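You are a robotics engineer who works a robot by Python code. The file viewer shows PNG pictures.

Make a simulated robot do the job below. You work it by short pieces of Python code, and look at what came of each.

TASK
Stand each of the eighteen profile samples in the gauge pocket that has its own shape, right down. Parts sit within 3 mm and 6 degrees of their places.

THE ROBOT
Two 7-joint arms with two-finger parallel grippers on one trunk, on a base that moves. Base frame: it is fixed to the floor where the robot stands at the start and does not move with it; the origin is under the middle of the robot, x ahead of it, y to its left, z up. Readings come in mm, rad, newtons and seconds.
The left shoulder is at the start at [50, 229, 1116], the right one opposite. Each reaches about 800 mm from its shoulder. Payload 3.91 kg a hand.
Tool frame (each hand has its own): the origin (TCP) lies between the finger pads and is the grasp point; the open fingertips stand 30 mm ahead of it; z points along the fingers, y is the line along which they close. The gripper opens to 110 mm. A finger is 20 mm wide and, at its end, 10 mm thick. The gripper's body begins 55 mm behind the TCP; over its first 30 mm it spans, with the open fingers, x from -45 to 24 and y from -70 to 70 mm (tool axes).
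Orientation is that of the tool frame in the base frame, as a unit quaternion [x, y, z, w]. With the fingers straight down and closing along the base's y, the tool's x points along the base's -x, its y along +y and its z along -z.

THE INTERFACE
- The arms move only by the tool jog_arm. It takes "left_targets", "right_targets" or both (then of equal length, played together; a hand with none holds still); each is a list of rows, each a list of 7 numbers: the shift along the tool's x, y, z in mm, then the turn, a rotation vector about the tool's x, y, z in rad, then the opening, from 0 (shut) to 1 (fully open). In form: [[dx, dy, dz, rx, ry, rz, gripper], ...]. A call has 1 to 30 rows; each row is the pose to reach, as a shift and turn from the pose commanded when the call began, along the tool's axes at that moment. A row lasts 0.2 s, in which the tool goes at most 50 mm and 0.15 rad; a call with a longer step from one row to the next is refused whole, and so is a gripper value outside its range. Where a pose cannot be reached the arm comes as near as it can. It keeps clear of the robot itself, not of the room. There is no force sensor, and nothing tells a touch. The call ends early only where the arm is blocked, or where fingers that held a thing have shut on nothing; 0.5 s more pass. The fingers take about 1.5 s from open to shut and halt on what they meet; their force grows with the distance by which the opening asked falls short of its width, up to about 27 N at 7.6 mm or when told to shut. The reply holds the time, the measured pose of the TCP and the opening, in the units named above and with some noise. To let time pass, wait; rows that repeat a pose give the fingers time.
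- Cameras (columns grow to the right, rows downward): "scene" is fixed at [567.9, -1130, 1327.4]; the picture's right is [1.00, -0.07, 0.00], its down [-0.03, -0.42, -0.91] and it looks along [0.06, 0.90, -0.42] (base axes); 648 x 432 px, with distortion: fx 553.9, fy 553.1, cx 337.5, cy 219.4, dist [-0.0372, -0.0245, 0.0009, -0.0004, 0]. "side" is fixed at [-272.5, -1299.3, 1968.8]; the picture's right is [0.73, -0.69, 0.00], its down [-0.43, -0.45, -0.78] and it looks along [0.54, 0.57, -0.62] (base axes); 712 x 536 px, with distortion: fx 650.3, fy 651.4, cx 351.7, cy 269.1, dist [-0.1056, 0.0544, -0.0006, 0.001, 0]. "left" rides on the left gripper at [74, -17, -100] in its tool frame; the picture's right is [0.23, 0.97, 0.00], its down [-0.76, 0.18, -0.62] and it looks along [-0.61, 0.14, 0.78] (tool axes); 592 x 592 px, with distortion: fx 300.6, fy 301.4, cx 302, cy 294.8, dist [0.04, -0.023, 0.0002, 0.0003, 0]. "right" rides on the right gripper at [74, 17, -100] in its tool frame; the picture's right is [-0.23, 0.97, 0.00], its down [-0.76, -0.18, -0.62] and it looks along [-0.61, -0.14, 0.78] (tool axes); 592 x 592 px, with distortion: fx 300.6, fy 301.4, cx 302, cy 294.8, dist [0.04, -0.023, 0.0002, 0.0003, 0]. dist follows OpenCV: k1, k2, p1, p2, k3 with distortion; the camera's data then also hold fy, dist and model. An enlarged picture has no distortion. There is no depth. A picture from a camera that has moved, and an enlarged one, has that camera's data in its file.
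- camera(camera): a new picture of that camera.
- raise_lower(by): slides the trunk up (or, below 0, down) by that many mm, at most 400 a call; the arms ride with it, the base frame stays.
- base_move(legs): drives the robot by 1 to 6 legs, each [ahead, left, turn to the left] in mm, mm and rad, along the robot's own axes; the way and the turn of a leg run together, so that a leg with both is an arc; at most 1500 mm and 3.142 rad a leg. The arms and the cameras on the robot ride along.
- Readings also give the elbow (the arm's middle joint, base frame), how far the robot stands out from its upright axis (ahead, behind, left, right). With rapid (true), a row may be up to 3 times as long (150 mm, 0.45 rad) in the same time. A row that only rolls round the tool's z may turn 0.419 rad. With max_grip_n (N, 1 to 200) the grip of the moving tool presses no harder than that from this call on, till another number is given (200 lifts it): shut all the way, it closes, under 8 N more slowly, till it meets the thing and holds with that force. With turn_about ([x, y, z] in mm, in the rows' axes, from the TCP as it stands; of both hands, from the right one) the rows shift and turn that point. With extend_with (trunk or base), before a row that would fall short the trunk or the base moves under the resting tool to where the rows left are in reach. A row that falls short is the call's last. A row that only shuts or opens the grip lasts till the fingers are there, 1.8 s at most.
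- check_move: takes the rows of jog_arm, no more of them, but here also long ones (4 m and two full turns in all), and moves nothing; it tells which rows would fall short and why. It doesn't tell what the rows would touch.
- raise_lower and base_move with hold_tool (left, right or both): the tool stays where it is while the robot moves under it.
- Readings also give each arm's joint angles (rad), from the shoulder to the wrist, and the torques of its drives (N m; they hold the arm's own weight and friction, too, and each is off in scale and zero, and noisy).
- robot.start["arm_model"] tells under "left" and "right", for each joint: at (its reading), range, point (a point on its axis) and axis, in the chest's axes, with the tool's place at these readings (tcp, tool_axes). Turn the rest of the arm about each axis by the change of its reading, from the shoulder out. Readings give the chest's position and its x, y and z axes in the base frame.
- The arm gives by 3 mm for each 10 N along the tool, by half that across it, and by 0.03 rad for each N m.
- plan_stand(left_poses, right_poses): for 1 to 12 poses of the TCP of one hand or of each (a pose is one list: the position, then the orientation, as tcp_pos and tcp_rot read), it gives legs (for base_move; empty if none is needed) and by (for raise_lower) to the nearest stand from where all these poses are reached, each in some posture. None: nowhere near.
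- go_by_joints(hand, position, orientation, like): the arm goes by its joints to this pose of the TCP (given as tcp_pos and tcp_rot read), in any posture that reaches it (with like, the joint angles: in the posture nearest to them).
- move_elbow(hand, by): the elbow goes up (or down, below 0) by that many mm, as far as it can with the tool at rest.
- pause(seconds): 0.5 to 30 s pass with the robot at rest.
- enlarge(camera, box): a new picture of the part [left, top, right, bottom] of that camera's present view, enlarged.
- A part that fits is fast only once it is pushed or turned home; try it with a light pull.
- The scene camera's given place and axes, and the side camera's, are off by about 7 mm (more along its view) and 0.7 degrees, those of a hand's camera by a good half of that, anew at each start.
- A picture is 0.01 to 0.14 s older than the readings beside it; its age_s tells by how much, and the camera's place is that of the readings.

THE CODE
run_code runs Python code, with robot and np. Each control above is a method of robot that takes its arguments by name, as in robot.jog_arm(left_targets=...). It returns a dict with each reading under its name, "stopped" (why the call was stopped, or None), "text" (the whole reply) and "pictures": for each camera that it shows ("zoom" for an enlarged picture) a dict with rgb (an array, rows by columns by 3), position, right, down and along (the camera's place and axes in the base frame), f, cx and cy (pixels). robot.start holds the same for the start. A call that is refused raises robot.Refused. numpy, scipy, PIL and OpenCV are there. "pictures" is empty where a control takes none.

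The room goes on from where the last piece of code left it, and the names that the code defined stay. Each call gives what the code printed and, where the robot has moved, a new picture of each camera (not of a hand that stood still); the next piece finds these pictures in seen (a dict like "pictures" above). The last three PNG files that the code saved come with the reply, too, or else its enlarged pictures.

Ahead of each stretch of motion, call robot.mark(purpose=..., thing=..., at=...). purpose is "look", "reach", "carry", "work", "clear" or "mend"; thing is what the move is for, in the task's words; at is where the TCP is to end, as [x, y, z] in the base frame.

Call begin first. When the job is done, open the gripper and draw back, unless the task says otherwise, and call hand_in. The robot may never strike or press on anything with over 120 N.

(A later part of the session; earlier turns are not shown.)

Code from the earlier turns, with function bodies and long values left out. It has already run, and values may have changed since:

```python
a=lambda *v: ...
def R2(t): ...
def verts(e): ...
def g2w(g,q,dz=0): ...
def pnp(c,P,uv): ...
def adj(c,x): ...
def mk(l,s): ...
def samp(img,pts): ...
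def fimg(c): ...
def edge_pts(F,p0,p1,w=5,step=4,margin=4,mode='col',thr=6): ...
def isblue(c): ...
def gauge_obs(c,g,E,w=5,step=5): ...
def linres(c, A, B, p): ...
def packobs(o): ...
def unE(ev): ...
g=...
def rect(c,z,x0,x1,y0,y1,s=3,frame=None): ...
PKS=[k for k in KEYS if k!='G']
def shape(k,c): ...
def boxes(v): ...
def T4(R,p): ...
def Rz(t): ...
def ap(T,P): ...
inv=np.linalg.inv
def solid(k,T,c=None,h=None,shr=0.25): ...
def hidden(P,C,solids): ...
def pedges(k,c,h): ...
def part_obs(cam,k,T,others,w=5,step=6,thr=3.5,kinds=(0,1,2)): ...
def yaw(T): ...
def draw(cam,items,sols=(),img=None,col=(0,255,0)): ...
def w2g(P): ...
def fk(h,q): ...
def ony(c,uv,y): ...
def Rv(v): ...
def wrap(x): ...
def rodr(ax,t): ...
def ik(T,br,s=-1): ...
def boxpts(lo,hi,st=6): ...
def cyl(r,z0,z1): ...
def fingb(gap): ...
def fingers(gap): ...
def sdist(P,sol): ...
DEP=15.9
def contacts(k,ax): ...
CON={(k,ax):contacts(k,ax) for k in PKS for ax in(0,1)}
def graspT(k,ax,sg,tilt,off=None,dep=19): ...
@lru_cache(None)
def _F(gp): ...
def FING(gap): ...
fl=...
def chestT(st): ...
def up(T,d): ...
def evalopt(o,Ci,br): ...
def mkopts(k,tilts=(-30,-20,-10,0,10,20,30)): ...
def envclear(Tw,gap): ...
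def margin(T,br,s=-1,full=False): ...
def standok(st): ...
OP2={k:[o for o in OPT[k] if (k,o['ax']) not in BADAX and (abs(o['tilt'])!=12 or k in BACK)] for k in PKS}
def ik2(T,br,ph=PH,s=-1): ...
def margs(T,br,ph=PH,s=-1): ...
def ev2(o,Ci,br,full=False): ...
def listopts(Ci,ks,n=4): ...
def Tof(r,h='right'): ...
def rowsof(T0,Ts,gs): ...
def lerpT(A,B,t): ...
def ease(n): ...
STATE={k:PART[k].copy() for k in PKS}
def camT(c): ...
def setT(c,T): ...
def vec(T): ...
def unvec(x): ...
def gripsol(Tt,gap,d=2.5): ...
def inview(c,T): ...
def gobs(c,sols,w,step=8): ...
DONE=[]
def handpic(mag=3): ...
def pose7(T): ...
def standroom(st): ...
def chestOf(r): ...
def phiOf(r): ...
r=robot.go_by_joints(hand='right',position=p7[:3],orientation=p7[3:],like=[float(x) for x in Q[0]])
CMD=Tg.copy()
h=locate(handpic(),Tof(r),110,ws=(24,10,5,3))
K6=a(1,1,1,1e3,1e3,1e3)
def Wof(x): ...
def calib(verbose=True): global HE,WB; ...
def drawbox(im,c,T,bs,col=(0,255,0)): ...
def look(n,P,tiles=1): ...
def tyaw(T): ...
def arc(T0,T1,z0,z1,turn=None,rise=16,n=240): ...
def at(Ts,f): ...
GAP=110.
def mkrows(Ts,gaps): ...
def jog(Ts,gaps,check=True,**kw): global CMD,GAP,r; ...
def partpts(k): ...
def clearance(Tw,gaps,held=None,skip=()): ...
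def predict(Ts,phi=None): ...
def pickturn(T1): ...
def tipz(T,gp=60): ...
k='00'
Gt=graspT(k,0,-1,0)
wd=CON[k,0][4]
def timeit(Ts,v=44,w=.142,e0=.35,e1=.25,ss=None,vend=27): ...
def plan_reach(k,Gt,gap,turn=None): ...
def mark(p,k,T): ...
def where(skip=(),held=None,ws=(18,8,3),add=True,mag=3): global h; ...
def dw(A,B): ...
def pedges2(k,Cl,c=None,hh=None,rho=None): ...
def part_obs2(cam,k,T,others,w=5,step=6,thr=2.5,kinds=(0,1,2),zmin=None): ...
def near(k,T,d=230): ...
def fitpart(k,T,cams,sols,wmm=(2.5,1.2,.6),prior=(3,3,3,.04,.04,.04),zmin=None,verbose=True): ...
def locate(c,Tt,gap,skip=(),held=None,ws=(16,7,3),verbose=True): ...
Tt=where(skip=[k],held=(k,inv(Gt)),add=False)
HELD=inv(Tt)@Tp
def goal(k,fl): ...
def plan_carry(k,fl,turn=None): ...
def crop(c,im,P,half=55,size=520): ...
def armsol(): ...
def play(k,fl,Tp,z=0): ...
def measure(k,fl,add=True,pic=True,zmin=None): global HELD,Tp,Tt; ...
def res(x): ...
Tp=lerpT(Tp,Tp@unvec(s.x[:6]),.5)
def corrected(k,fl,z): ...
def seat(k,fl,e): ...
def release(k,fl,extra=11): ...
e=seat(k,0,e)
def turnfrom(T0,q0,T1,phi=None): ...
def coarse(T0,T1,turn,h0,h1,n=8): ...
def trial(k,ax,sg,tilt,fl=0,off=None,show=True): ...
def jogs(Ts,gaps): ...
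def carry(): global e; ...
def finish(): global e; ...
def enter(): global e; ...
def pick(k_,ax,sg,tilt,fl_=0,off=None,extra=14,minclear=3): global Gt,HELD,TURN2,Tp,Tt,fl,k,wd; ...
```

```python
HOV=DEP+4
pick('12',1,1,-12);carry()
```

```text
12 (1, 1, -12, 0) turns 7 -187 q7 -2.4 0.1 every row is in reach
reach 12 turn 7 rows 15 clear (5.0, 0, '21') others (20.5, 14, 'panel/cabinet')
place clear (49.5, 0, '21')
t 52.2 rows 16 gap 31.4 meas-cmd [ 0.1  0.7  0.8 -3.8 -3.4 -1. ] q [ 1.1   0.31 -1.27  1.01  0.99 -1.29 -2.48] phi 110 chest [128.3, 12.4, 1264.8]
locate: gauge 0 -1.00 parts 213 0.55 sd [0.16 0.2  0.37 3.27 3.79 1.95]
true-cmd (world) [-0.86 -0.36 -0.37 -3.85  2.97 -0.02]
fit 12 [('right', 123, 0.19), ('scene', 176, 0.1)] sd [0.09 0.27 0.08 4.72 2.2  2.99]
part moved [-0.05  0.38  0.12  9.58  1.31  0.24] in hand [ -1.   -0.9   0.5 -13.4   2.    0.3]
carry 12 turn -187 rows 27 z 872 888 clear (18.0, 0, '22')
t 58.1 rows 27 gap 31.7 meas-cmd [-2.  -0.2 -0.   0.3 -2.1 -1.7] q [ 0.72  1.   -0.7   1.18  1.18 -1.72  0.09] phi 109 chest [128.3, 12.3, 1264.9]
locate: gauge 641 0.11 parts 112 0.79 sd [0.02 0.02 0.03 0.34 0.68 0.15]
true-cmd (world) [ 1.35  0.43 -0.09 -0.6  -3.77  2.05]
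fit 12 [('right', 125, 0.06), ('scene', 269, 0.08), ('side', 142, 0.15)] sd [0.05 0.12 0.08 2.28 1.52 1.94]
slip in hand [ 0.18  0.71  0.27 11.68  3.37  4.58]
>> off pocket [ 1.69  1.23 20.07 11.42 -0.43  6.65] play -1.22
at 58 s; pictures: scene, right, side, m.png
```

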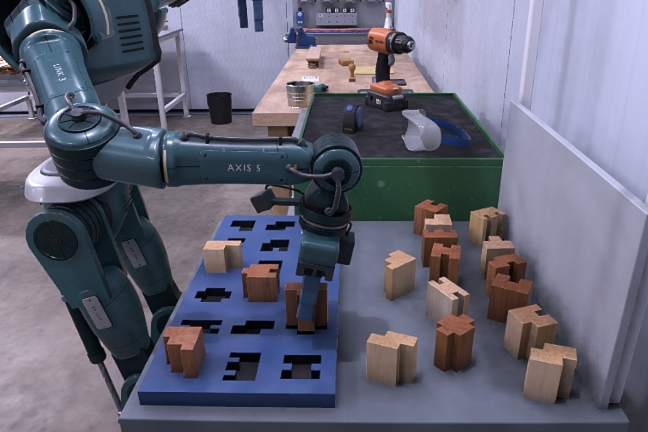

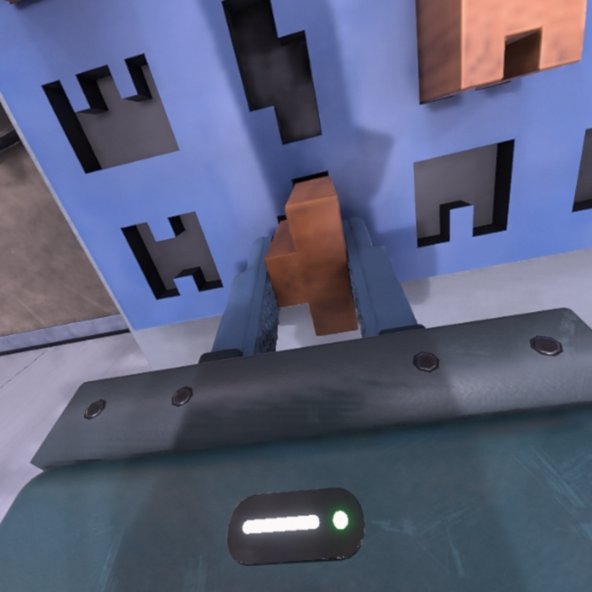

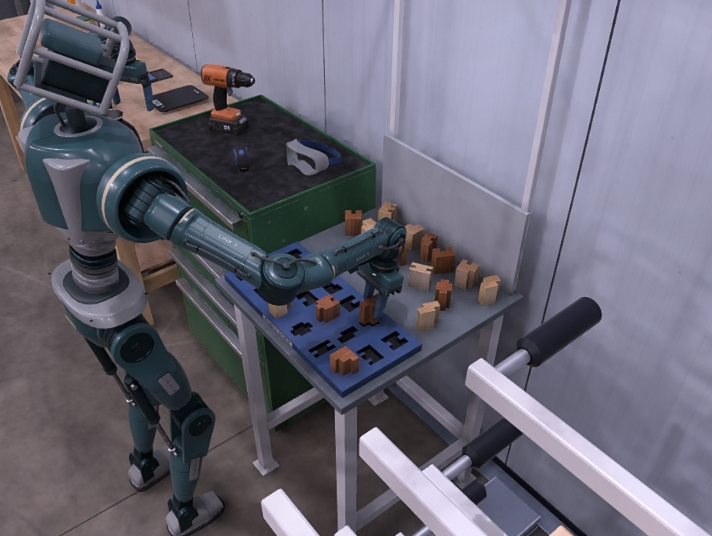

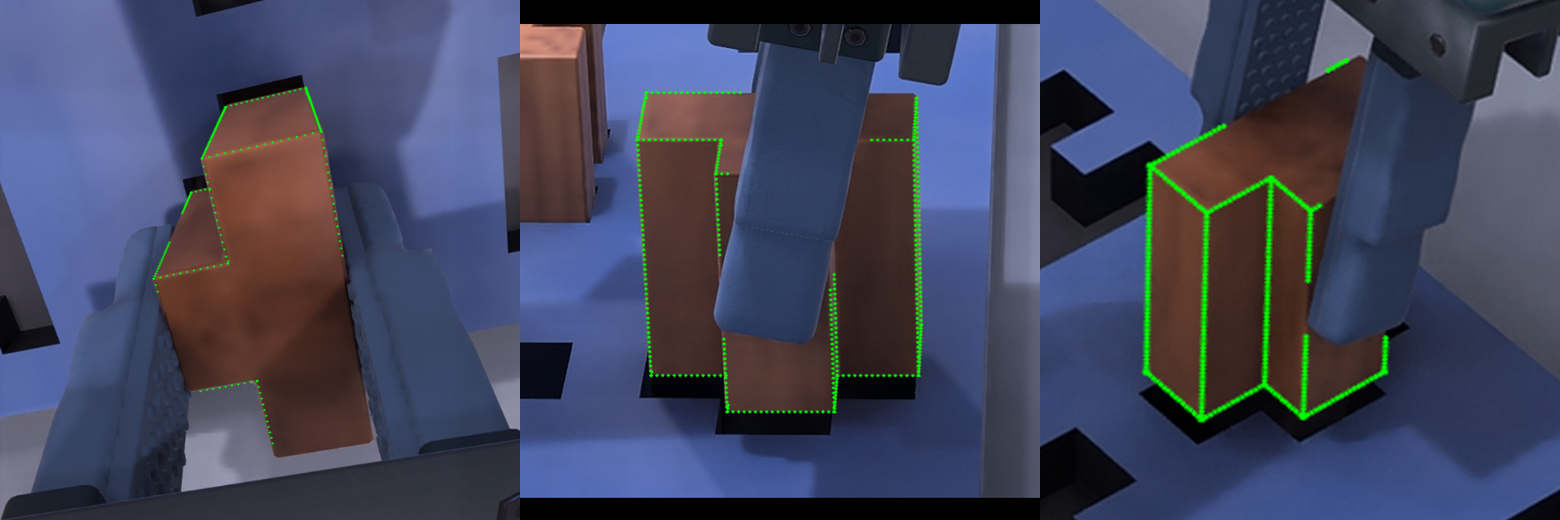

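```python
def pick(k_,ax,sg,tilt,fl_=0,off=None,extra=14,minclear=3):
    global k,fl,Gt,wd,HELD,TURN2,Tt,Tp
    ok,t1,t2=trial(k_,ax,sg,tilt,fl_,off);assert ok
    k,fl,TURN2=k_,fl_,t2;Gt=graspT(k,ax,sg,tilt,off);wd=CON[k,ax][4]
    Ts,gaps=plan_reach(k,Gt,wd+extra,t1);assert clearance([WB@T for T in Ts],gaps)[0]>=minclear
    pc=clearance([goal(k,fl)@Gt],[wd+11],skip=[k]);print('place clear',pc);assert pc[0]>2
    mark('reach',k,Ts[-1]);jogs(Ts+[Ts[-1]],gaps+[wd-16]);assert abs(r['right_finger_gap']-wd)<3
    inhand()
def inhand():
    global Tt,Tp,HELD
    Tt=where(skip=[k],held=(k,inv(Gt)))
    Tp=fitpart(k,Tt@inv(Gt),[h],near(k,STATE[k])+[gripsol(Tt,r['right_finger_gap'],1.5)],prior=(1.5,1.5,1.5,.004,.004,.006))
    HELD=inv(Tt)@Tp;print('part moved',dw(Tp,STATE[k]),'in hand',(vec(Gt@HELD)*K6).round(1))
if enter(): finish()
if DONE[-1]==k:
    for k_,o in[('11',(1,-1,20,1)),('11',(1,-1,12,1)),('32',(0,1,0)),('32',(1,-1,0))]: trial(k_,*o)
```

```text
t 59.2 rows 4 gap 31.7 meas-cmd [-0.4 -0.7  0.4 -2.3 -0.9 -1.8] q [ 0.71  1.   -0.7   1.18  1.17 -1.7   0.1 ] phi 108 chest [128.3, 12.3, 1264.9]
locate: gauge 642 0.12 parts 70 1.24 sd [0.02 0.02 0.03 0.34 0.66 0.15]
true-cmd (world) [ 1.07  0.71  0.19  1.76 -5.31  0.37]
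fit 12 [('right', 102, 0.05), ('scene', 193, 0.08), ('side', 100, 0.16)] sd [0.1  0.17 0.1  3.01 2.42 2.22]
slip in hand [ 0.09 -0.14 -0.06 -2.61 -2.55  0.32]
>> off pocket [-0.15  0.27 11.62 -0.1  -3.9  -1.4 ] play 0.27
t 60.1 rows 3 gap 31.7 meas-cmd [-0.5 -0.5 -0.9 -2.2  1.3 -1. ] q [ 0.7   0.98 -0.71  1.15  1.16 -1.68  0.09] phi 108 chest [128.1, 12.5, 1265.0]
locate: gauge 649 0.11 parts 94 0.80 sd [0.01 0.02 0.02 0.35 0.57 0.15]
true-cmd (world) [1.19 1.03 0.6  2.2  0.86 0.08]
fit 12 [('right', 100, 0.1), ('scene', 149, 0.11), ('side', 76, 0.18)] sd [0.18 0.24 0.13 4.38 3.99 2.81]
slip in hand [ 0.08  0.05  0.6   0.42 -1.36  1.07]
>> off pocket [-0.24  0.52  0.44  0.23  2.88  0.09] play 0.06
t 60.6 rows 1 gap 42.5 meas-cmd [-0.8  0.9  0.2 -2.2  1.3 -1. ] q [ 0.7   0.98 -0.71  1.15  1.16 -1.68  0.09] phi 108 chest [128.2, 12.4, 1264.9]
locate: gauge 693 0.10 parts 87 0.78 sd [0.01 0.01 0.03 0.33 0.57 0.14]
true-cmd (world) [ 1.03  1.03 -0.55  2.08  0.34  0.14]
fit 12 [('right', 148, 0.06), ('scene', 145, 0.06)] sd [0.17 0.25 0.11 4.46 3.57 2.33]
>> seated 12 [-0.26  0.62 -0.27  4.43  0.24 -5.55]
11 (1, -1, 20, 1) turns -21 21 q7 0.3 0.3 every row is in reach
11 (1, -1, 12, 1) turns -21 21 q7 0.2 0.3 every row is in reach
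32 (0, 1, 0, 0) turns 41 -131 q7 -0.5 2.2 every row is in reach
32 (1, -1, 0, 0) turns -49 229 q7 1.1 -2.4 every row is in reach
at 61 s; pictures: scene, right, side, m.png
```

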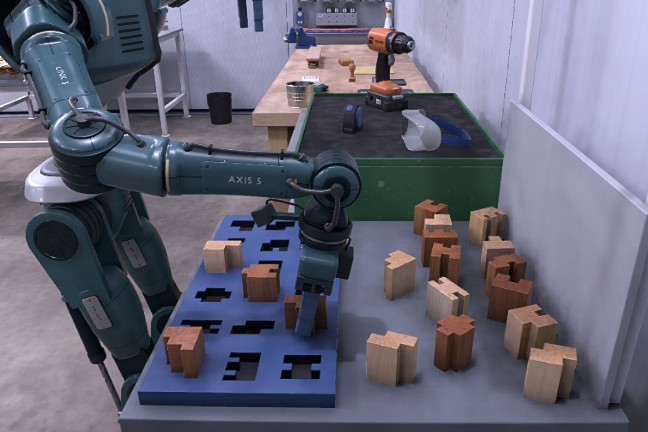

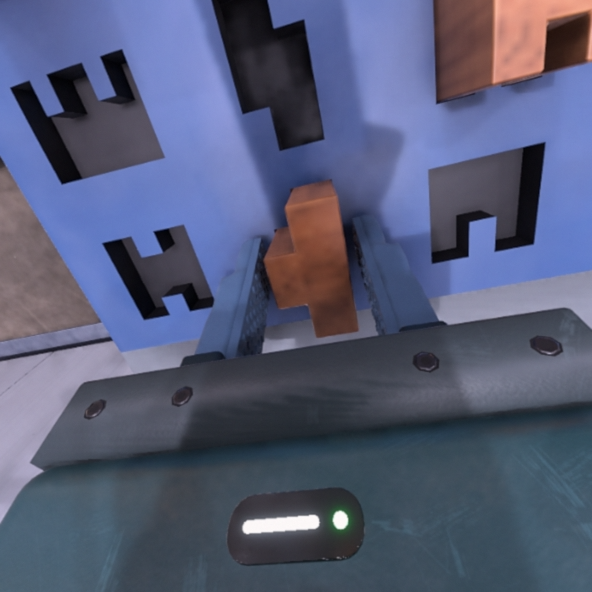

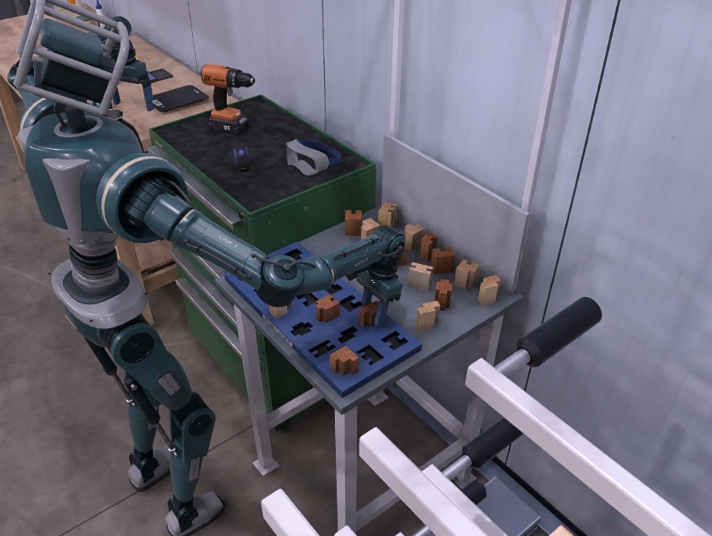

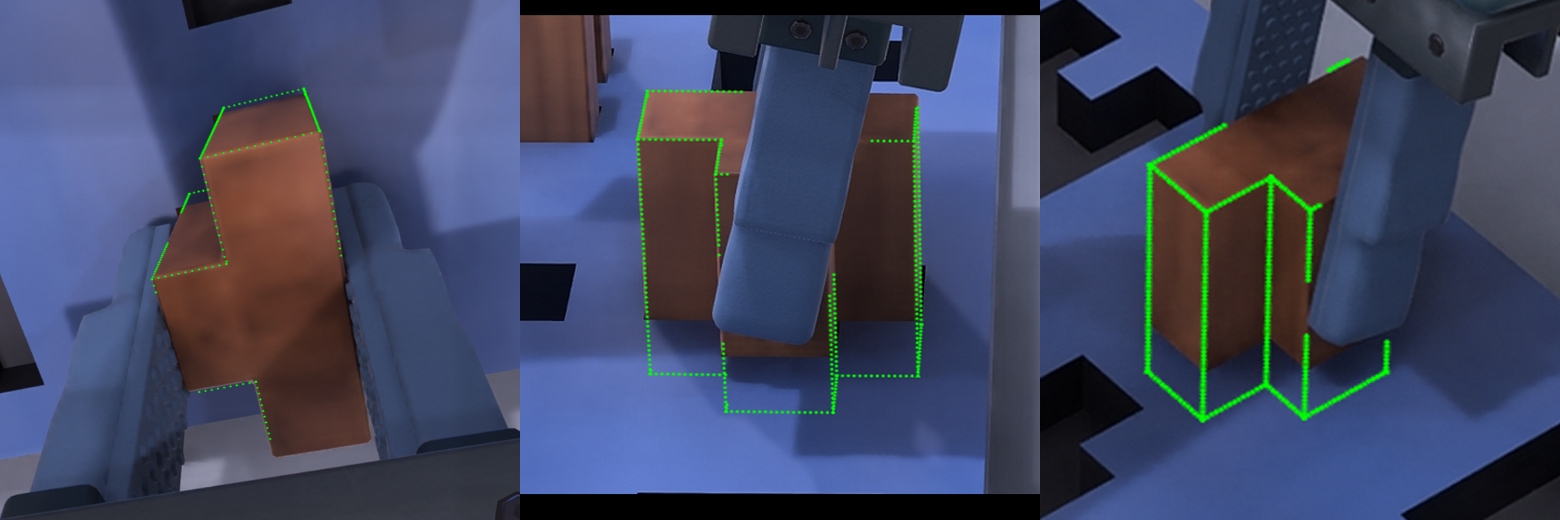

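```python
pick('11',1,-1,18,1);carry()
if enter(): finish()
```

```text
11 (1, -1, 18, 1) turns -21 21 q7 0.3 0.3 every row is in reach
reach 11 turn -21 rows 11 clear (4.6, 0, '12') others (33.3, 8, '20')
place clear (28.5, 0, '21')
t 63.7 rows 12 gap 31.8 meas-cmd [ 1.3 -0.1  0.5 -3.6  3.9 -0.9] q [ 0.77  0.9  -0.62  0.84  0.98 -1.15  0.23] phi 115 chest [128.3, 12.4, 1265.3]
locate: gauge 143 0.09 parts 76 0.48 sd [0.1  0.1  0.15 1.51 3.07 0.82]
true-cmd (world) [-0.39  1.21 -0.26  0.44 -0.09  2.86]
fit 11 [('right', 232, 0.07)] sd [0.14 0.09 0.14 1.85 3.08 3.01]
part moved [ 0.31  0.74 -0.12  0.95  0.15  3.44] in hand [-0.8  0.1  0.1 -0.4 -0.4  0.6]
carry 11 turn 21 rows 11 z 900 926 clear (19.7, 5, '12')
t 66.4 rows 11 gap 31.3 meas-cmd [-0.2  1.1 -0.5 -4.7  5.5  2.2] q [ 0.15  1.7  -0.77  1.92  1.27 -0.66  0.55] phi 61 chest [127.1, 12.2, 1264.6]
locate: gauge 501 0.07 parts 252 0.70 sd [0.02 0.02 0.03 0.24 0.37 0.17]
true-cmd (world) [0.24 1.22 1.21 4.49 2.25 0.47]
fit 11 [('right', 226, 0.05), ('scene', 262, 0.07), ('side', 91, 0.05)] sd [0.05 0.07 0.05 1.68 1.64 2.05]
slip in hand [-0.03  0.01  0.19  0.02  2.19 -3.1 ]
>> off pocket [ 0.01  1.47 21.29  4.24  0.47 -2.63] play -0.97
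t 67.5 rows 4 gap 31.3 meas-cmd [-0.9  0.2  0.9 -0.5  1.6  2.8] q [ 0.14  1.67 -0.78  1.9   1.24 -0.66  0.56] phi 62 chest [127.1, 12.3, 1264.6]
locate: gauge 476 0.07 parts 253 0.79 sd [0.02 0.02 0.03 0.25 0.38 0.18]
true-cmd (world) [ 0.71  0.87  0.55  0.75  2.46 -1.07]
fit 11 [('right', 184, 0.09), ('scene', 186, 0.08), ('side', 53, 0.14)] sd [0.1  0.11 0.07 2.42 2.46 2.39]
slip in hand [-0.03  0.04 -0.02  1.16  0.51  0.76]
>> off pocket [ 0.54 -0.58 10.73 -4.9  -0.65 -0.77] play -0.02
t 68.5 rows 3 gap 31.3 meas-cmd [-2.  -0.2 -0.4  1.9  1.3  2.4] q [ 0.13  1.64 -0.78  1.88  1.21 -0.66  0.57] phi 62 chest [126.9, 12.4, 1264.6]
locate: gauge 488 0.08 parts 211 1.17 sd [0.02 0.02 0.02 0.25 0.35 0.18]
true-cmd (world) [ 1.    0.78  1.06 -2.29  2.5  -2.49]
fit 11 [('right', 158, 0.1), ('scene', 153, 0.09), ('side', 41, 0.12)] sd [0.14 0.15 0.08 3.21 3.29 2.53]
slip in hand [-0.03  0.01 -0.    0.02  0.39 -0.35]
>> off pocket [ 0.61 -0.54 -0.09 -5.51 -0.96 -2.15] play -0.06
t 69.1 rows 1 gap 42.4 meas-cmd [-1.8  0.2  0.1  1.9  1.3  2.4] q [ 0.13  1.63 -0.78  1.88  1.2  -0.66  0.57] phi 62 chest [127.1, 12.3, 1264.5]
locate: gauge 404 0.08 parts 208 1.17 sd [0.02 0.02 0.03 0.27 0.41 0.2 ]
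true-cmd (world) [ 0.97  0.76 -0.11 -2.18  2.56 -2.45]
fit 11 [('right', 193, 0.1), ('scene', 170, 0.09)] sd [0.15 0.16 0.07 3.04 3.34 2.43]
>> seated 11 [ 0.51 -0.55 -0.19  0.54  0.47 -1.88]
at 69 s; pictures: scene, right, side, m.png
```

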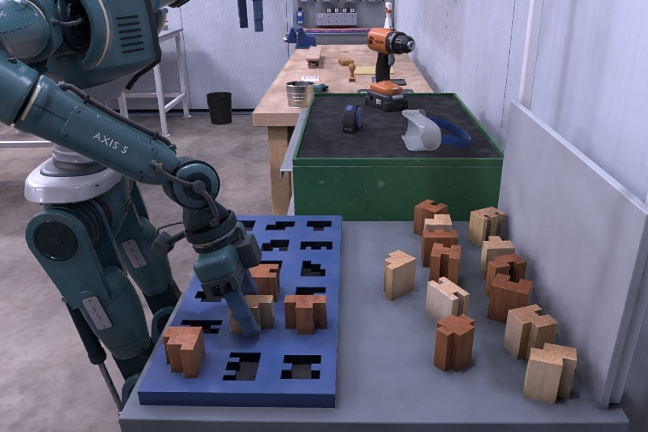

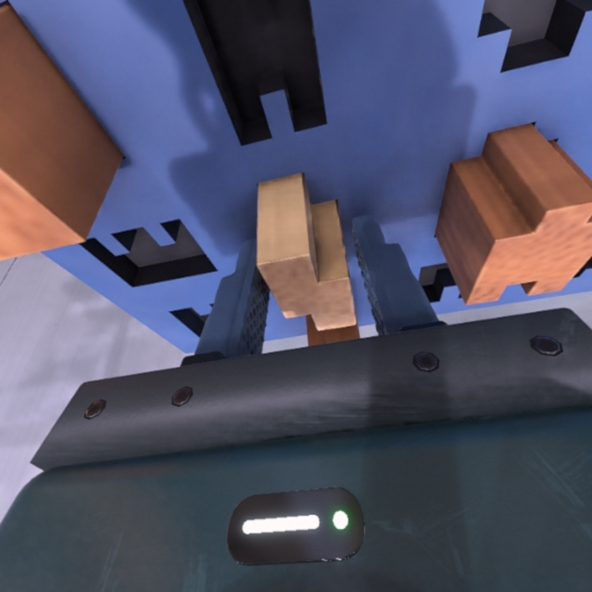

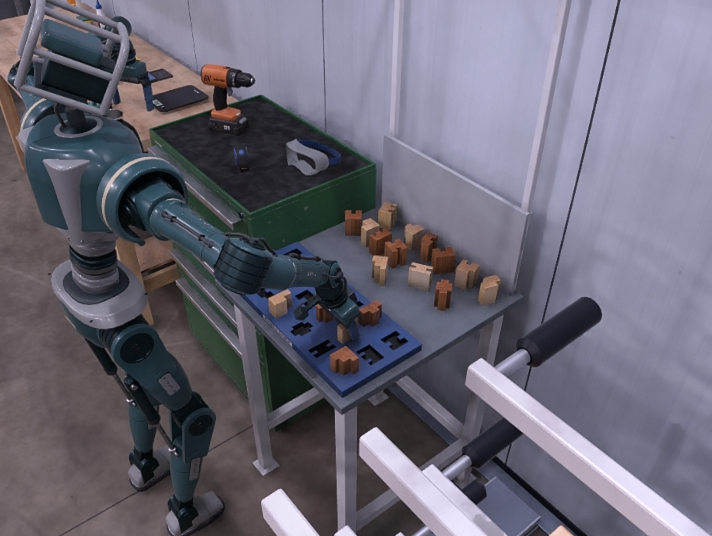

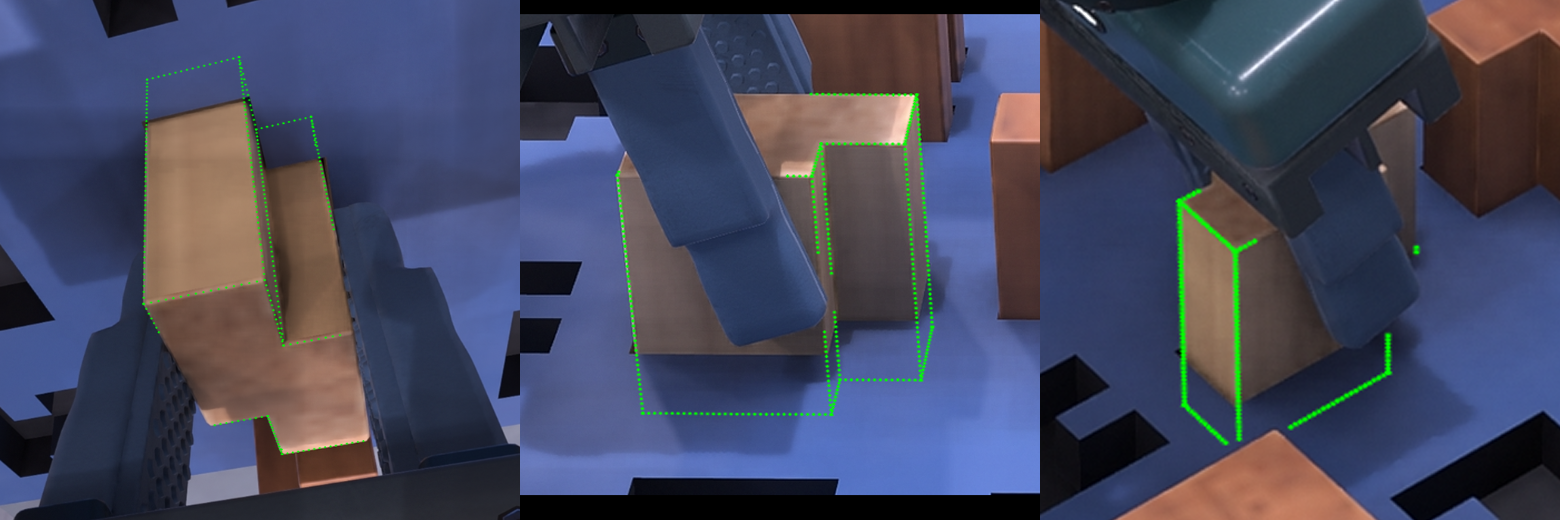

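```python
calib()
pick('32',0,1,0);carry()
if enter(): finish()
```

```text
HE [-4.506  1.575  0.83  -4.192  3.777 -1.063] [  73.312   12.216 -100.331] W [1.346 3.85  0.266 0.144 0.22  0.59 ] rms [0.802 0.695 0.758 0.704 1.068 0.534]
32 (0, 1, 0, 0) turns 41 -131 q7 -0.5 2.2 every row is in reach
reach 32 turn 41 rows 13 clear (5.2, 0, '11') others (25.4, 2, '21')
place clear (42.6, 0, '21')
t 72.6 rows 14 gap 39.4 meas-cmd [-1.   0.3 -0.6 -0.8  2.   1.2] q [ 1.03  0.52 -0.85  0.73  0.96 -1.48 -0.56] phi 122 chest [127.7, 12.7, 1265.9]
locate: gauge 0 -1.00 parts 233 0.41 sd [0.3  0.41 0.7  5.17 3.5  1.93]
true-cmd (world) [ 0.57  0.89  0.92  1.82  2.2  -1.76]
fit 32 [('right', 244, 0.09)] sd [0.09 0.1  0.19 2.66 1.96 3.24]
part moved [-0.07  0.3   0.24  0.45  4.05 -1.19] in hand [-0.3  0.8 -0.7  2.3  0.   0.6]
carry 32 turn -131 rows 20 z 872 888 clear (28.8, 0, '02')
t 77.0 rows 20 gap 39.2 meas-cmd [ 0.7 -2.2  1.4  1.6  1.  -2.9] q [ 0.49  0.79 -0.47  1.68  0.9  -1.77  2.08] phi 125 chest [127.8, 12.6, 1265.8]
locate: gauge 466 0.10 parts 93 0.60 sd [0.02 0.03 0.09 0.67 0.51 0.25]
true-cmd (world) [-0.48  0.23 -1.19 -1.22  0.94  2.13]
fit 32 [('right', 242, 0.09), ('scene', 188, 0.11), ('side', 133, 0.18)] sd [0.06 0.07 0.05 2.04 1.6  1.78]
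slip in hand [ 0.09  0.11  0.38 -3.92  0.15  1.04]
>> off pocket [-0.48  0.22 19.08 -5.22  0.97  3.17] play 0.01
t 78.3 rows 4 gap 39.2 meas-cmd [-0.  -1.2 -0.8  2.9  1.4  1.1] q [ 0.48  0.78 -0.47  1.66  0.9  -1.75  2.07] phi 125 chest [127.5, 12.7, 1265.8]
locate: gauge 453 0.10 parts 84 0.60 sd [0.02 0.03 0.12 0.9  0.56 0.25]
true-cmd (world) [ 0.13  0.18  1.46  3.    1.56 -1.13]
fit 32 [('right', 189, 0.23), ('scene', 139, 0.19), ('side', 88, 0.1)] sd [0.11 0.17 0.08 3.53 2.5  2.26]
slip in hand [ 0.06  0.    0.4  -0.15 -0.23 -4.04]
>> off pocket [ 0.67  0.23 14.51  3.99  0.8  -7.3 ] play -0.28
at 78 s; pictures: scene, right, side, m.png
```

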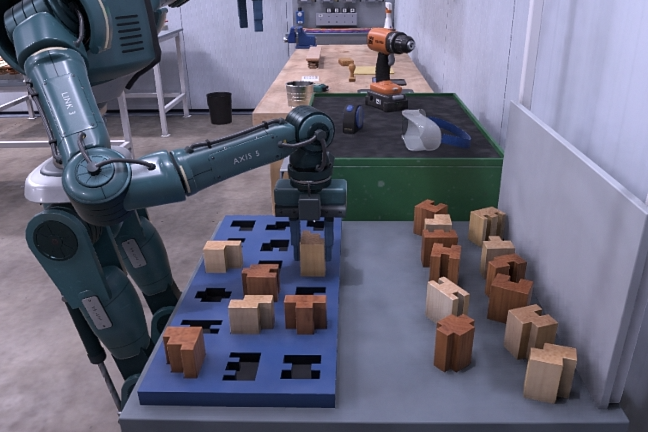

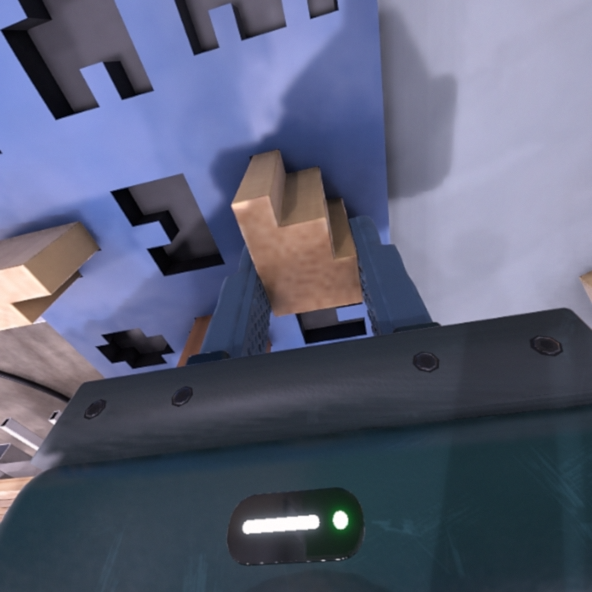

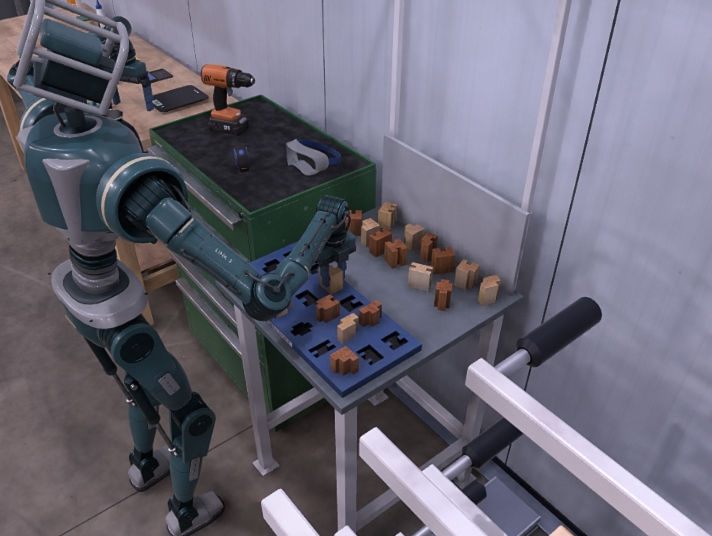

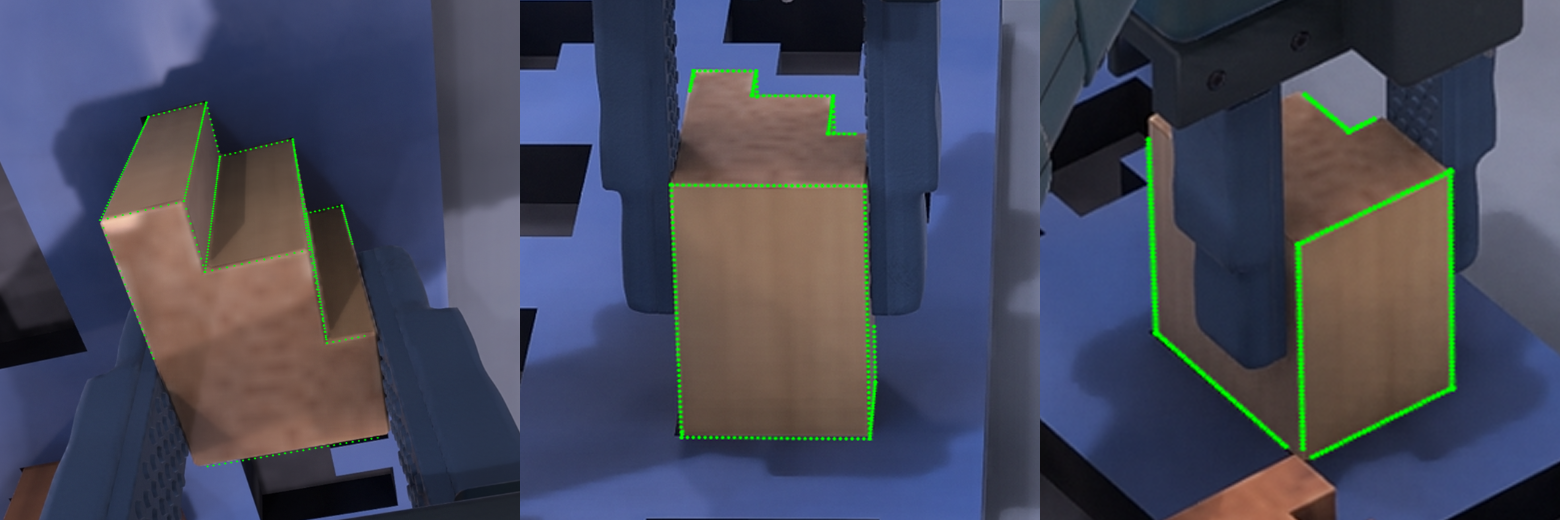

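```python
def nudge(gain=1.,dz=0):
    global e
    T1=lerpT(CMD,corrected(k,fl,e[2]),gain);T1[2,3]=CMD[2,3]+dz
    mark('work',k,T1);jog([lerpT(CMD,T1,.7),T1],[GAP]*2,check=False)
    e=measure(k,fl,add=False,zmin=g[2]+1.5)[0];return e[2]<DEP-2.2
if nudge(): finish()
```

```text
t 78.7 rows 2 gap 39.2 meas-cmd [ 0.2  0.5 -0.2 -2.4 -2.9 -1.6] q [ 0.48  0.78 -0.48  1.67  0.89 -1.75  2.07] phi 125 chest [127.6, 12.7, 1265.8]
locate: gauge 440 0.09 parts 83 0.61 sd [0.02 0.03 0.12 0.88 0.58 0.26]
true-cmd (world) [ 0.49  0.46  0.1  -2.25 -4.29  1.01]
fit 32 [('right', 188, 0.11), ('scene', 140, 0.15), ('side', 86, 0.09)] sd [0.11 0.15 0.07 3.39 2.42 2.13]
slip in hand [-0.06 -0.07 -0.54  0.46 -0.62  4.33]
>> off pocket [ 0.61 -0.03 12.49 -4.24 -6.93  6.47] play -0.21
t 79.6 rows 3 gap 39.2 meas-cmd [-0.5 -0.1 -1.1  1.5  1.8 -2. ] q [ 0.46  0.78 -0.48  1.64  0.89 -1.72  2.05] phi 125 chest [127.7, 12.7, 1265.9]
locate: gauge 401 0.10 parts 66 0.72 sd [0.02 0.03 0.13 1.06 0.64 0.25]
true-cmd (world) [ 0.03 -0.08  0.6   4.   -0.31  3.04]
fit 32 [('right', 163, 0.1), ('scene', 120, 0.12), ('side', 65, 0.14)] sd [0.17 0.16 0.06 3.69 3.58 2.32]
slip in hand [ 0.14 -0.04 -0.1   0.3  -3.4  -0.43]
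>> off pocket [-0.26 -0.29 -0.13  4.07 -2.34  4.84] play 0.19
t 80.2 rows 1 gap 51.5 meas-cmd [-0.6 -0.2 -1.   1.5  1.8 -2. ] q [ 0.46  0.78 -0.48  1.64  0.89 -1.72  2.05] phi 125 chest [127.7, 12.7, 1265.8]
locate: gauge 401 0.10 parts 64 0.70 sd [0.02 0.03 0.14 1.1  0.63 0.25]
true-cmd (world) [-0.05 -0.11  0.49  4.04 -0.35  2.88]
fit 32 [('right', 227, 0.08), ('scene', 180, 0.13)] sd [0.14 0.16 0.06 3.75 2.79 2.02]
>> seated 32 [-0.26 -0.21 -0.22  0.3  -3.72  3.62]
at 80 s; pictures: scene, right, side, m.png
```

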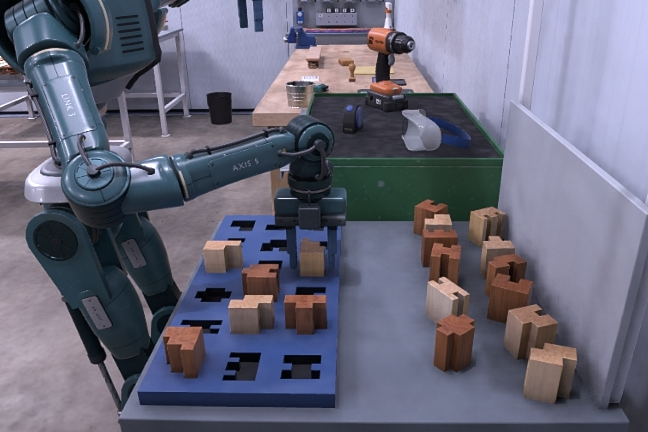

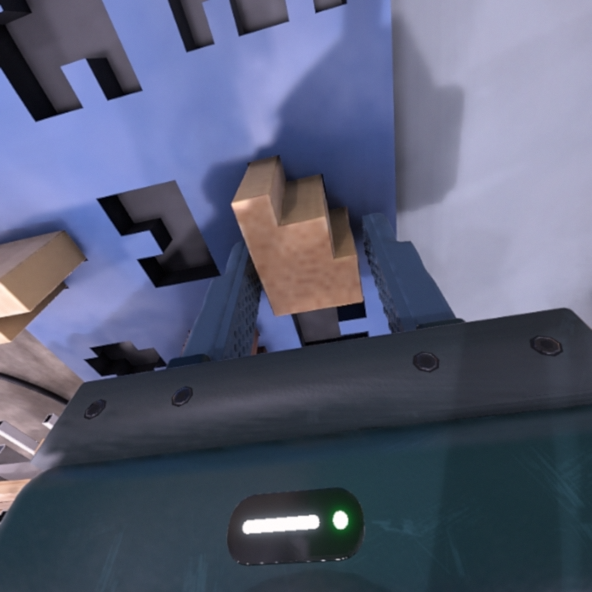

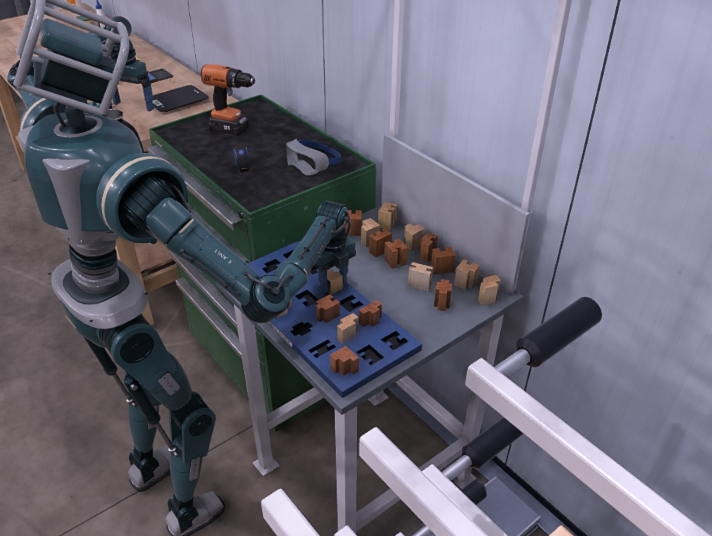

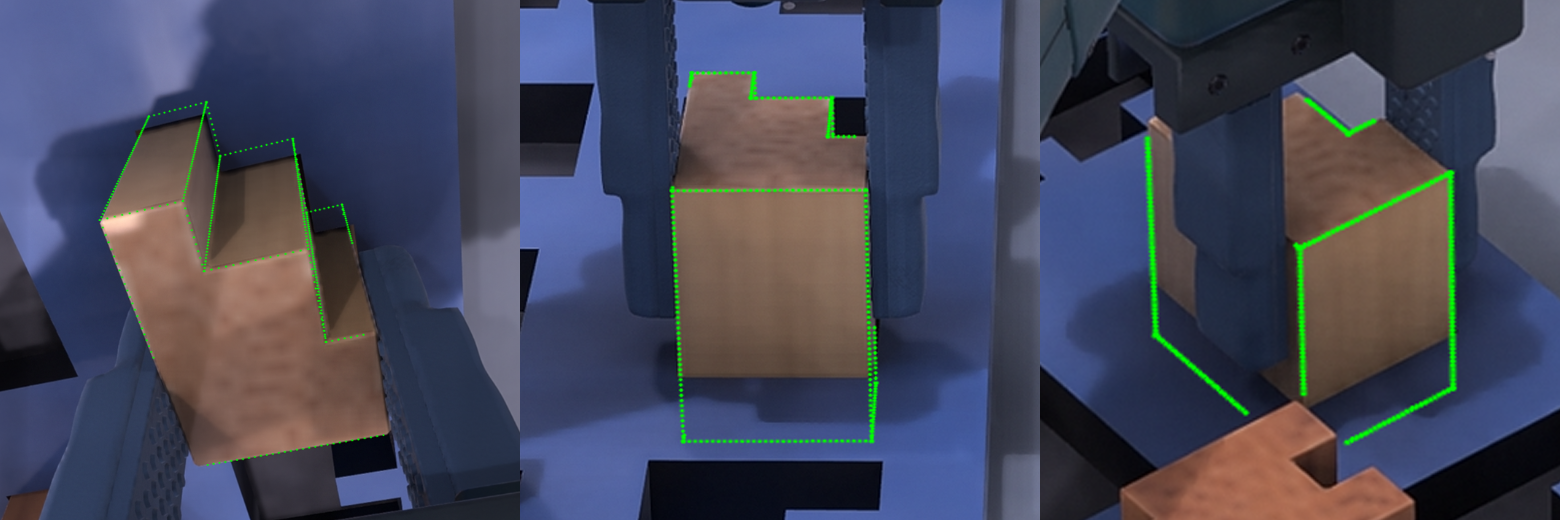

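```python
REM=[q for q in PKS if q not in DONE]
TAB=[];ST=[]
for v0 in(230,265,300,340,400,460,520,560,610,650,700):
  um=max(u for u in range(-330,-150,2) if standroom((u,v0))>=303)
  for u0 in(um,um-25):
    for hd in(15,22,29,36,43,50):
        st=(u0,v0,hd,1265);Ci=inv(chestT(st));ST.append(st)
        TAB.append([max(evalopt(o,Ci,-1) for o in OP2[q]) for q in REM])
Tb=np.array(TAB);print(' '*26,'    '.join(REM))
for i in np.argsort(-Tb.min(1))[:8]: print(str(ST[i]).ljust(24),' '.join('%5.2f'%m for m in Tb[i]))
print()
for st,ms in zip(ST,Tb):
    if st[1] in(265,610) and 20<st[2]<45: print(str(st).ljust(24),' '.join('%5.2f'%m for m in ms))
```

```text
01    02    10    20    22    31    40    41    42    50    51    52
(-289, 340, 43, 1265)    -0.01  0.63  0.08  0.05  0.16  0.07  0.01  0.25  0.64  0.47  0.25  0.32
(-263, 300, 43, 1265)    -0.01  0.56 -0.02 -0.01  0.12  0.08  0.05  0.35  0.71  0.59  0.58  0.46
(-264, 340, 36, 1265)    -0.02  0.62  0.04  0.04  0.08  0.10  0.04  0.27  0.67  0.48  0.37  0.33
(-264, 340, 43, 1265)     0.02  0.62  0.01 -0.03  0.28  0.02 -0.05  0.34  0.66  0.47  0.48  0.55
(-238, 300, 36, 1265)    -0.04  0.50 -0.05 -0.00  0.03  0.10  0.11  0.37  0.70  0.58  0.69  0.45
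(-263, 300, 50, 1265)    -0.02  0.54 -0.05 -0.07  0.25 -0.00 -0.03  0.39  0.65  0.48  0.64  0.66
(-265, 230, 50, 1265)    -0.03  0.46 -0.07  0.01  0.04  0.14  0.17  0.37  0.74  0.54  0.75  0.42
(-289, 340, 50, 1265)     0.08  0.63  0.07  0.00  0.29  0.02 -0.08  0.30  0.67  0.42  0.32  0.50

(-210, 265, 22, 1265)    -1.00  0.51  0.03  0.18  0.04  0.21  0.28  0.26  0.63  0.19  0.48  0.05
(-210, 265, 29, 1265)    -1.00  0.43 -0.06  0.10  0.09  0.21  0.27  0.35  0.72  0.46  0.64  0.31
(-210, 265, 36, 1265)    -0.11  0.37 -0.12 -0.02 -0.00  0.12  0.16  0.44  0.74  0.67  0.77  0.57
(-210, 265, 43, 1265)    -0.17  0.33 -0.18 -0.07  0.23  0.02  0.08  0.48  0.68  0.63  0.75  0.74
(-235, 265, 22, 1265)    -1.00  0.51  0.10  0.23 -1.00  0.23  0.10  0.16  0.44  0.00  0.39 -1.00
(-235, 265, 29, 1265)    -1.00  0.53  0.02  0.14  0.12  0.18  0.23  0.27  0.71  0.28  0.60  0.10
(-235, 265, 36, 1265)    -1.00  0.46 -0.05  0.05  0.06  0.17  0.21  0.35  0.72  0.46  0.76  0.35
(-235, 265, 43, 1265)    -0.10  0.42 -0.11 -0.04  0.09  0.08  0.12  0.43  0.71  0.67  0.77  0.59
(-288, 610, 22, 1265)    -1.00  0.01  0.32  0.07  0.49 -1.00 -1.00 -1.00  0.53  0.05 -1.00 -1.00
(-288, 610, 29, 1265)     0.01  0.19  0.46  0.18  0.56 -1.00 -1.00 -1.00  0.52  0.21 -1.00  0.01
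(-288, 610, 36, 1265)     0.20  0.33  0.57  0.24  0.53  0.06 -1.00 -1.00  0.61  0.13 -1.00  0.16
(-288, 610, 43, 1265)     0.35  0.42  0.63  0.25  0.67  0.13 -1.00 -1.00  0.62  0.07 -1.00  0.27
(-313, 610, 22, 1265)    -1.00 -1.00  0.09 -1.00  0.28 -1.00 -1.00 -1.00  0.50  0.09 -1.00 -1.00
(-313, 610, 29, 1265)    -1.00 -1.00  0.24 -0.03  0.50 -1.00 -1.00 -1.00  0.51  0.04 -1.00 -1.00
(-313, 610, 36, 1265)    -1.00  0.10  0.35  0.04  0.61 -1.00 -1.00 -1.00  0.60  0.16 -1.00 -1.00
(-313, 610, 43, 1265)     0.11  0.20  0.42  0.06  0.54 -1.00 -1.00 -1.00  0.70  0.15 -1.00  0.04
at 80 s; pictures: none, as the robot has not moved
```

```python
def lift_to(p,turn=0.,R=None):
    T1=T4(Rz(turn)@CMD[:3,:3] if R is None else R,p);D_,ss=arc(CMD,T1,CMD[2,3]+924-tipz(CMD),0,turn,rise=6)
    Ts=[at(D_,x) for x in timeit(D_,vend=40)];c=clearance([WB@T for T in Ts],[GAP]*len(Ts),skip=DONE[-1:]);print(c);assert c[0]>6
    return jog(Ts,[GAP]*len(Ts))
robot.mark(purpose='reach',thing='flat E profile sample',at=[660,-290,975])
lift_to([660,-290,975])
r=robot.base_move(legs=[[3,22,0.607]],hold_tool='right');print(r['text']);print(phiOf(r),dw(Tof(r),CMD),w2g(r['chest position']))
```

```text
(43.5, 0, '21')
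t 82.0 rows 7 gap 51.5 meas-cmd [ 1.8  0.1 -0.8  1.5  1.8 -2. ] q [ 0.83  0.61 -0.63  1.37  0.89 -1.82  2.04] phi 130 chest [127.8, 12.8, 1266.3]
t: 85.4
left_tcp_pos: [300.0, 475.5, 1225.9]
left_tcp_rot: [-0.369, 0.93, 0.001, 0.002]
left_finger_gap: 110.0
left_joint angles: [2.053, 1.436, -1.546, 2.114, -1.243, 1.958, -2.005]
left_joint torques: [6.06, -4.04, 4.8, -0.79, -0.02, -0.06, -0.01]
left_elbow: [38.9, 562.0, 1296.9]
right_tcp_pos: [660.7, -288.4, 975.9]
right_tcp_rot: [0.737, 0.676, 0.0, -0.002]
right_finger_gap: 51.5
right_joint angles: [0.171, 1.192, -0.164, 1.691, 1.206, -1.632, 2.192]
right_joint torques: [8.73, 8.42, 5.46, 1.35, -0.05, 0.03, 0.0]
right_elbow: [393.6, -424.0, 1151.9]
trunk travel left (down, up): [-487.0, 16.0]
robot x, y, heading: [129.8, 26.7, 0.352]
stands out: [460.0, 295.0, 595.0, 579.0]
chest position: [128.0, 26.1, 1266.0]
chest axes: [[0.9364, 0.3509, 0.0003], [-0.3509, 0.9364, 0.0003], [-0.0002, -0.0004, 1.0]]
cut short: leg 1
106.7745057135716 [0.7  1.6  0.9  1.9  1.36 4.83] [-284.692  600.633 1266.   ]
at 85 s; pictures: scene, right, left, side
```

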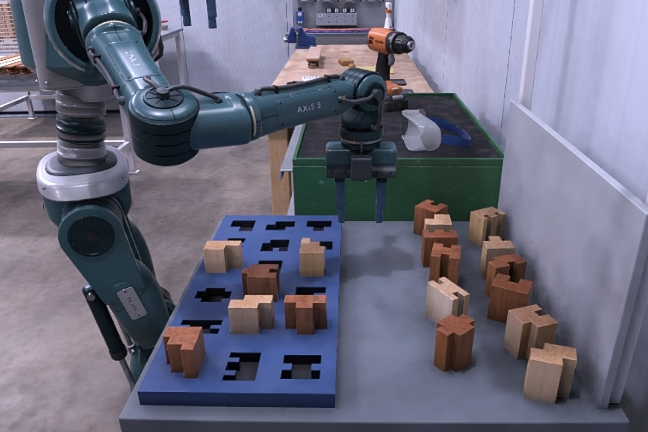

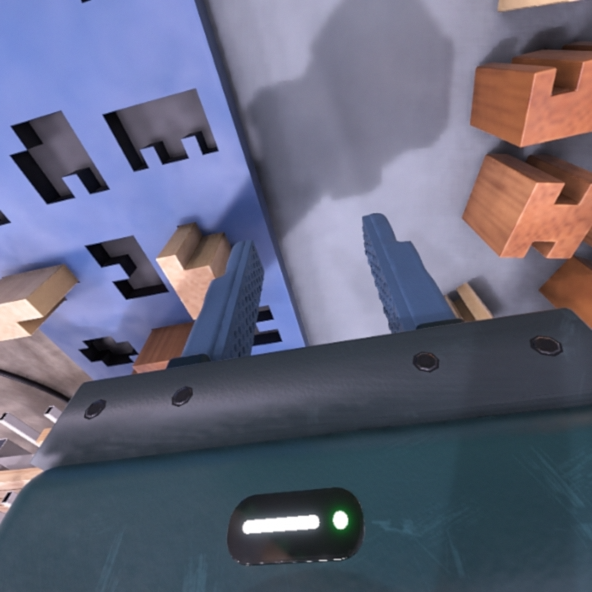

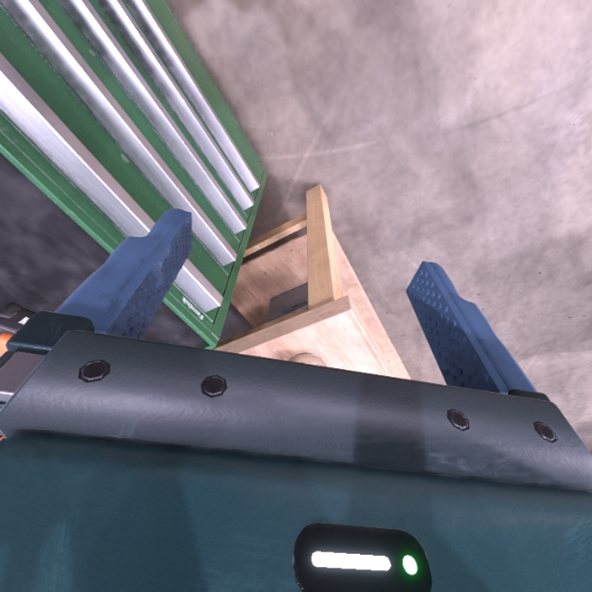

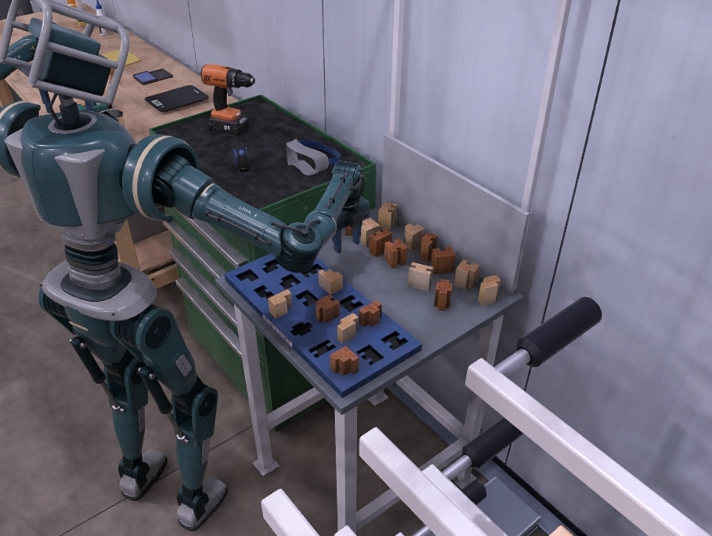

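```python
r=robot.base_move(legs=[[3,8,0.25]],hold_tool='right');print(r['text']);print(phiOf(r),dw(Tof(r),CMD),w2g(r['chest position']))
STN=2;Tt=where(ws=(26,12,5,3))
```

```text
t: 88.9
left_tcp_pos: [183.5, 514.4, 1226.3]
left_tcp_rot: [-0.48, 0.877, 0.001, 0.002]
left_finger_gap: 110.0
left_joint angles: [2.053, 1.436, -1.546, 2.114, -1.243, 1.958, -2.004]
left_joint torques: [5.85, -3.62, 4.51, -0.94, 0.0, -0.09, 0.04]
left_elbow: [-92.9, 533.3, 1295.1]
right_tcp_pos: [658.8, -288.4, 975.6]
right_tcp_rot: [0.737, 0.676, 0.002, -0.001]
right_finger_gap: 51.5
right_joint angles: [-0.677, 0.993, 0.799, 1.805, 1.152, -1.695, 2.077]
right_joint torques: [1.82, 6.86, 5.41, 1.77, -0.1, -0.04, 0.03]
right_elbow: [377.7, -394.3, 1135.2]
trunk travel left (down, up): [-487.0, 16.0]
robot x, y, heading: [128.9, 37.6, 0.606]
stands out: [368.0, 295.0, 596.0, 625.0]
chest position: [125.3, 34.0, 1267.8]
chest axes: [[0.8217, 0.5699, 0.0], [-0.5699, 0.8217, -0.0001], [-0.0001, 0.0001, 1.0]]
111.06803001140493 [-1.2   1.6   0.6   3.12 -2.94  4.82] [-288.097  608.255 1267.8  ]
locate: gauge 454 0.11 parts 469 0.54 sd [0.05 0.04 0.08 0.47 0.63 0.24]
true-cmd (world) [-0.98 -0.07  1.16  4.32 -5.19  3.2 ]
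at 89 s; pictures: scene, left, side, 574_zoom.png, 575_zoom.png, 576_zoom.png
```

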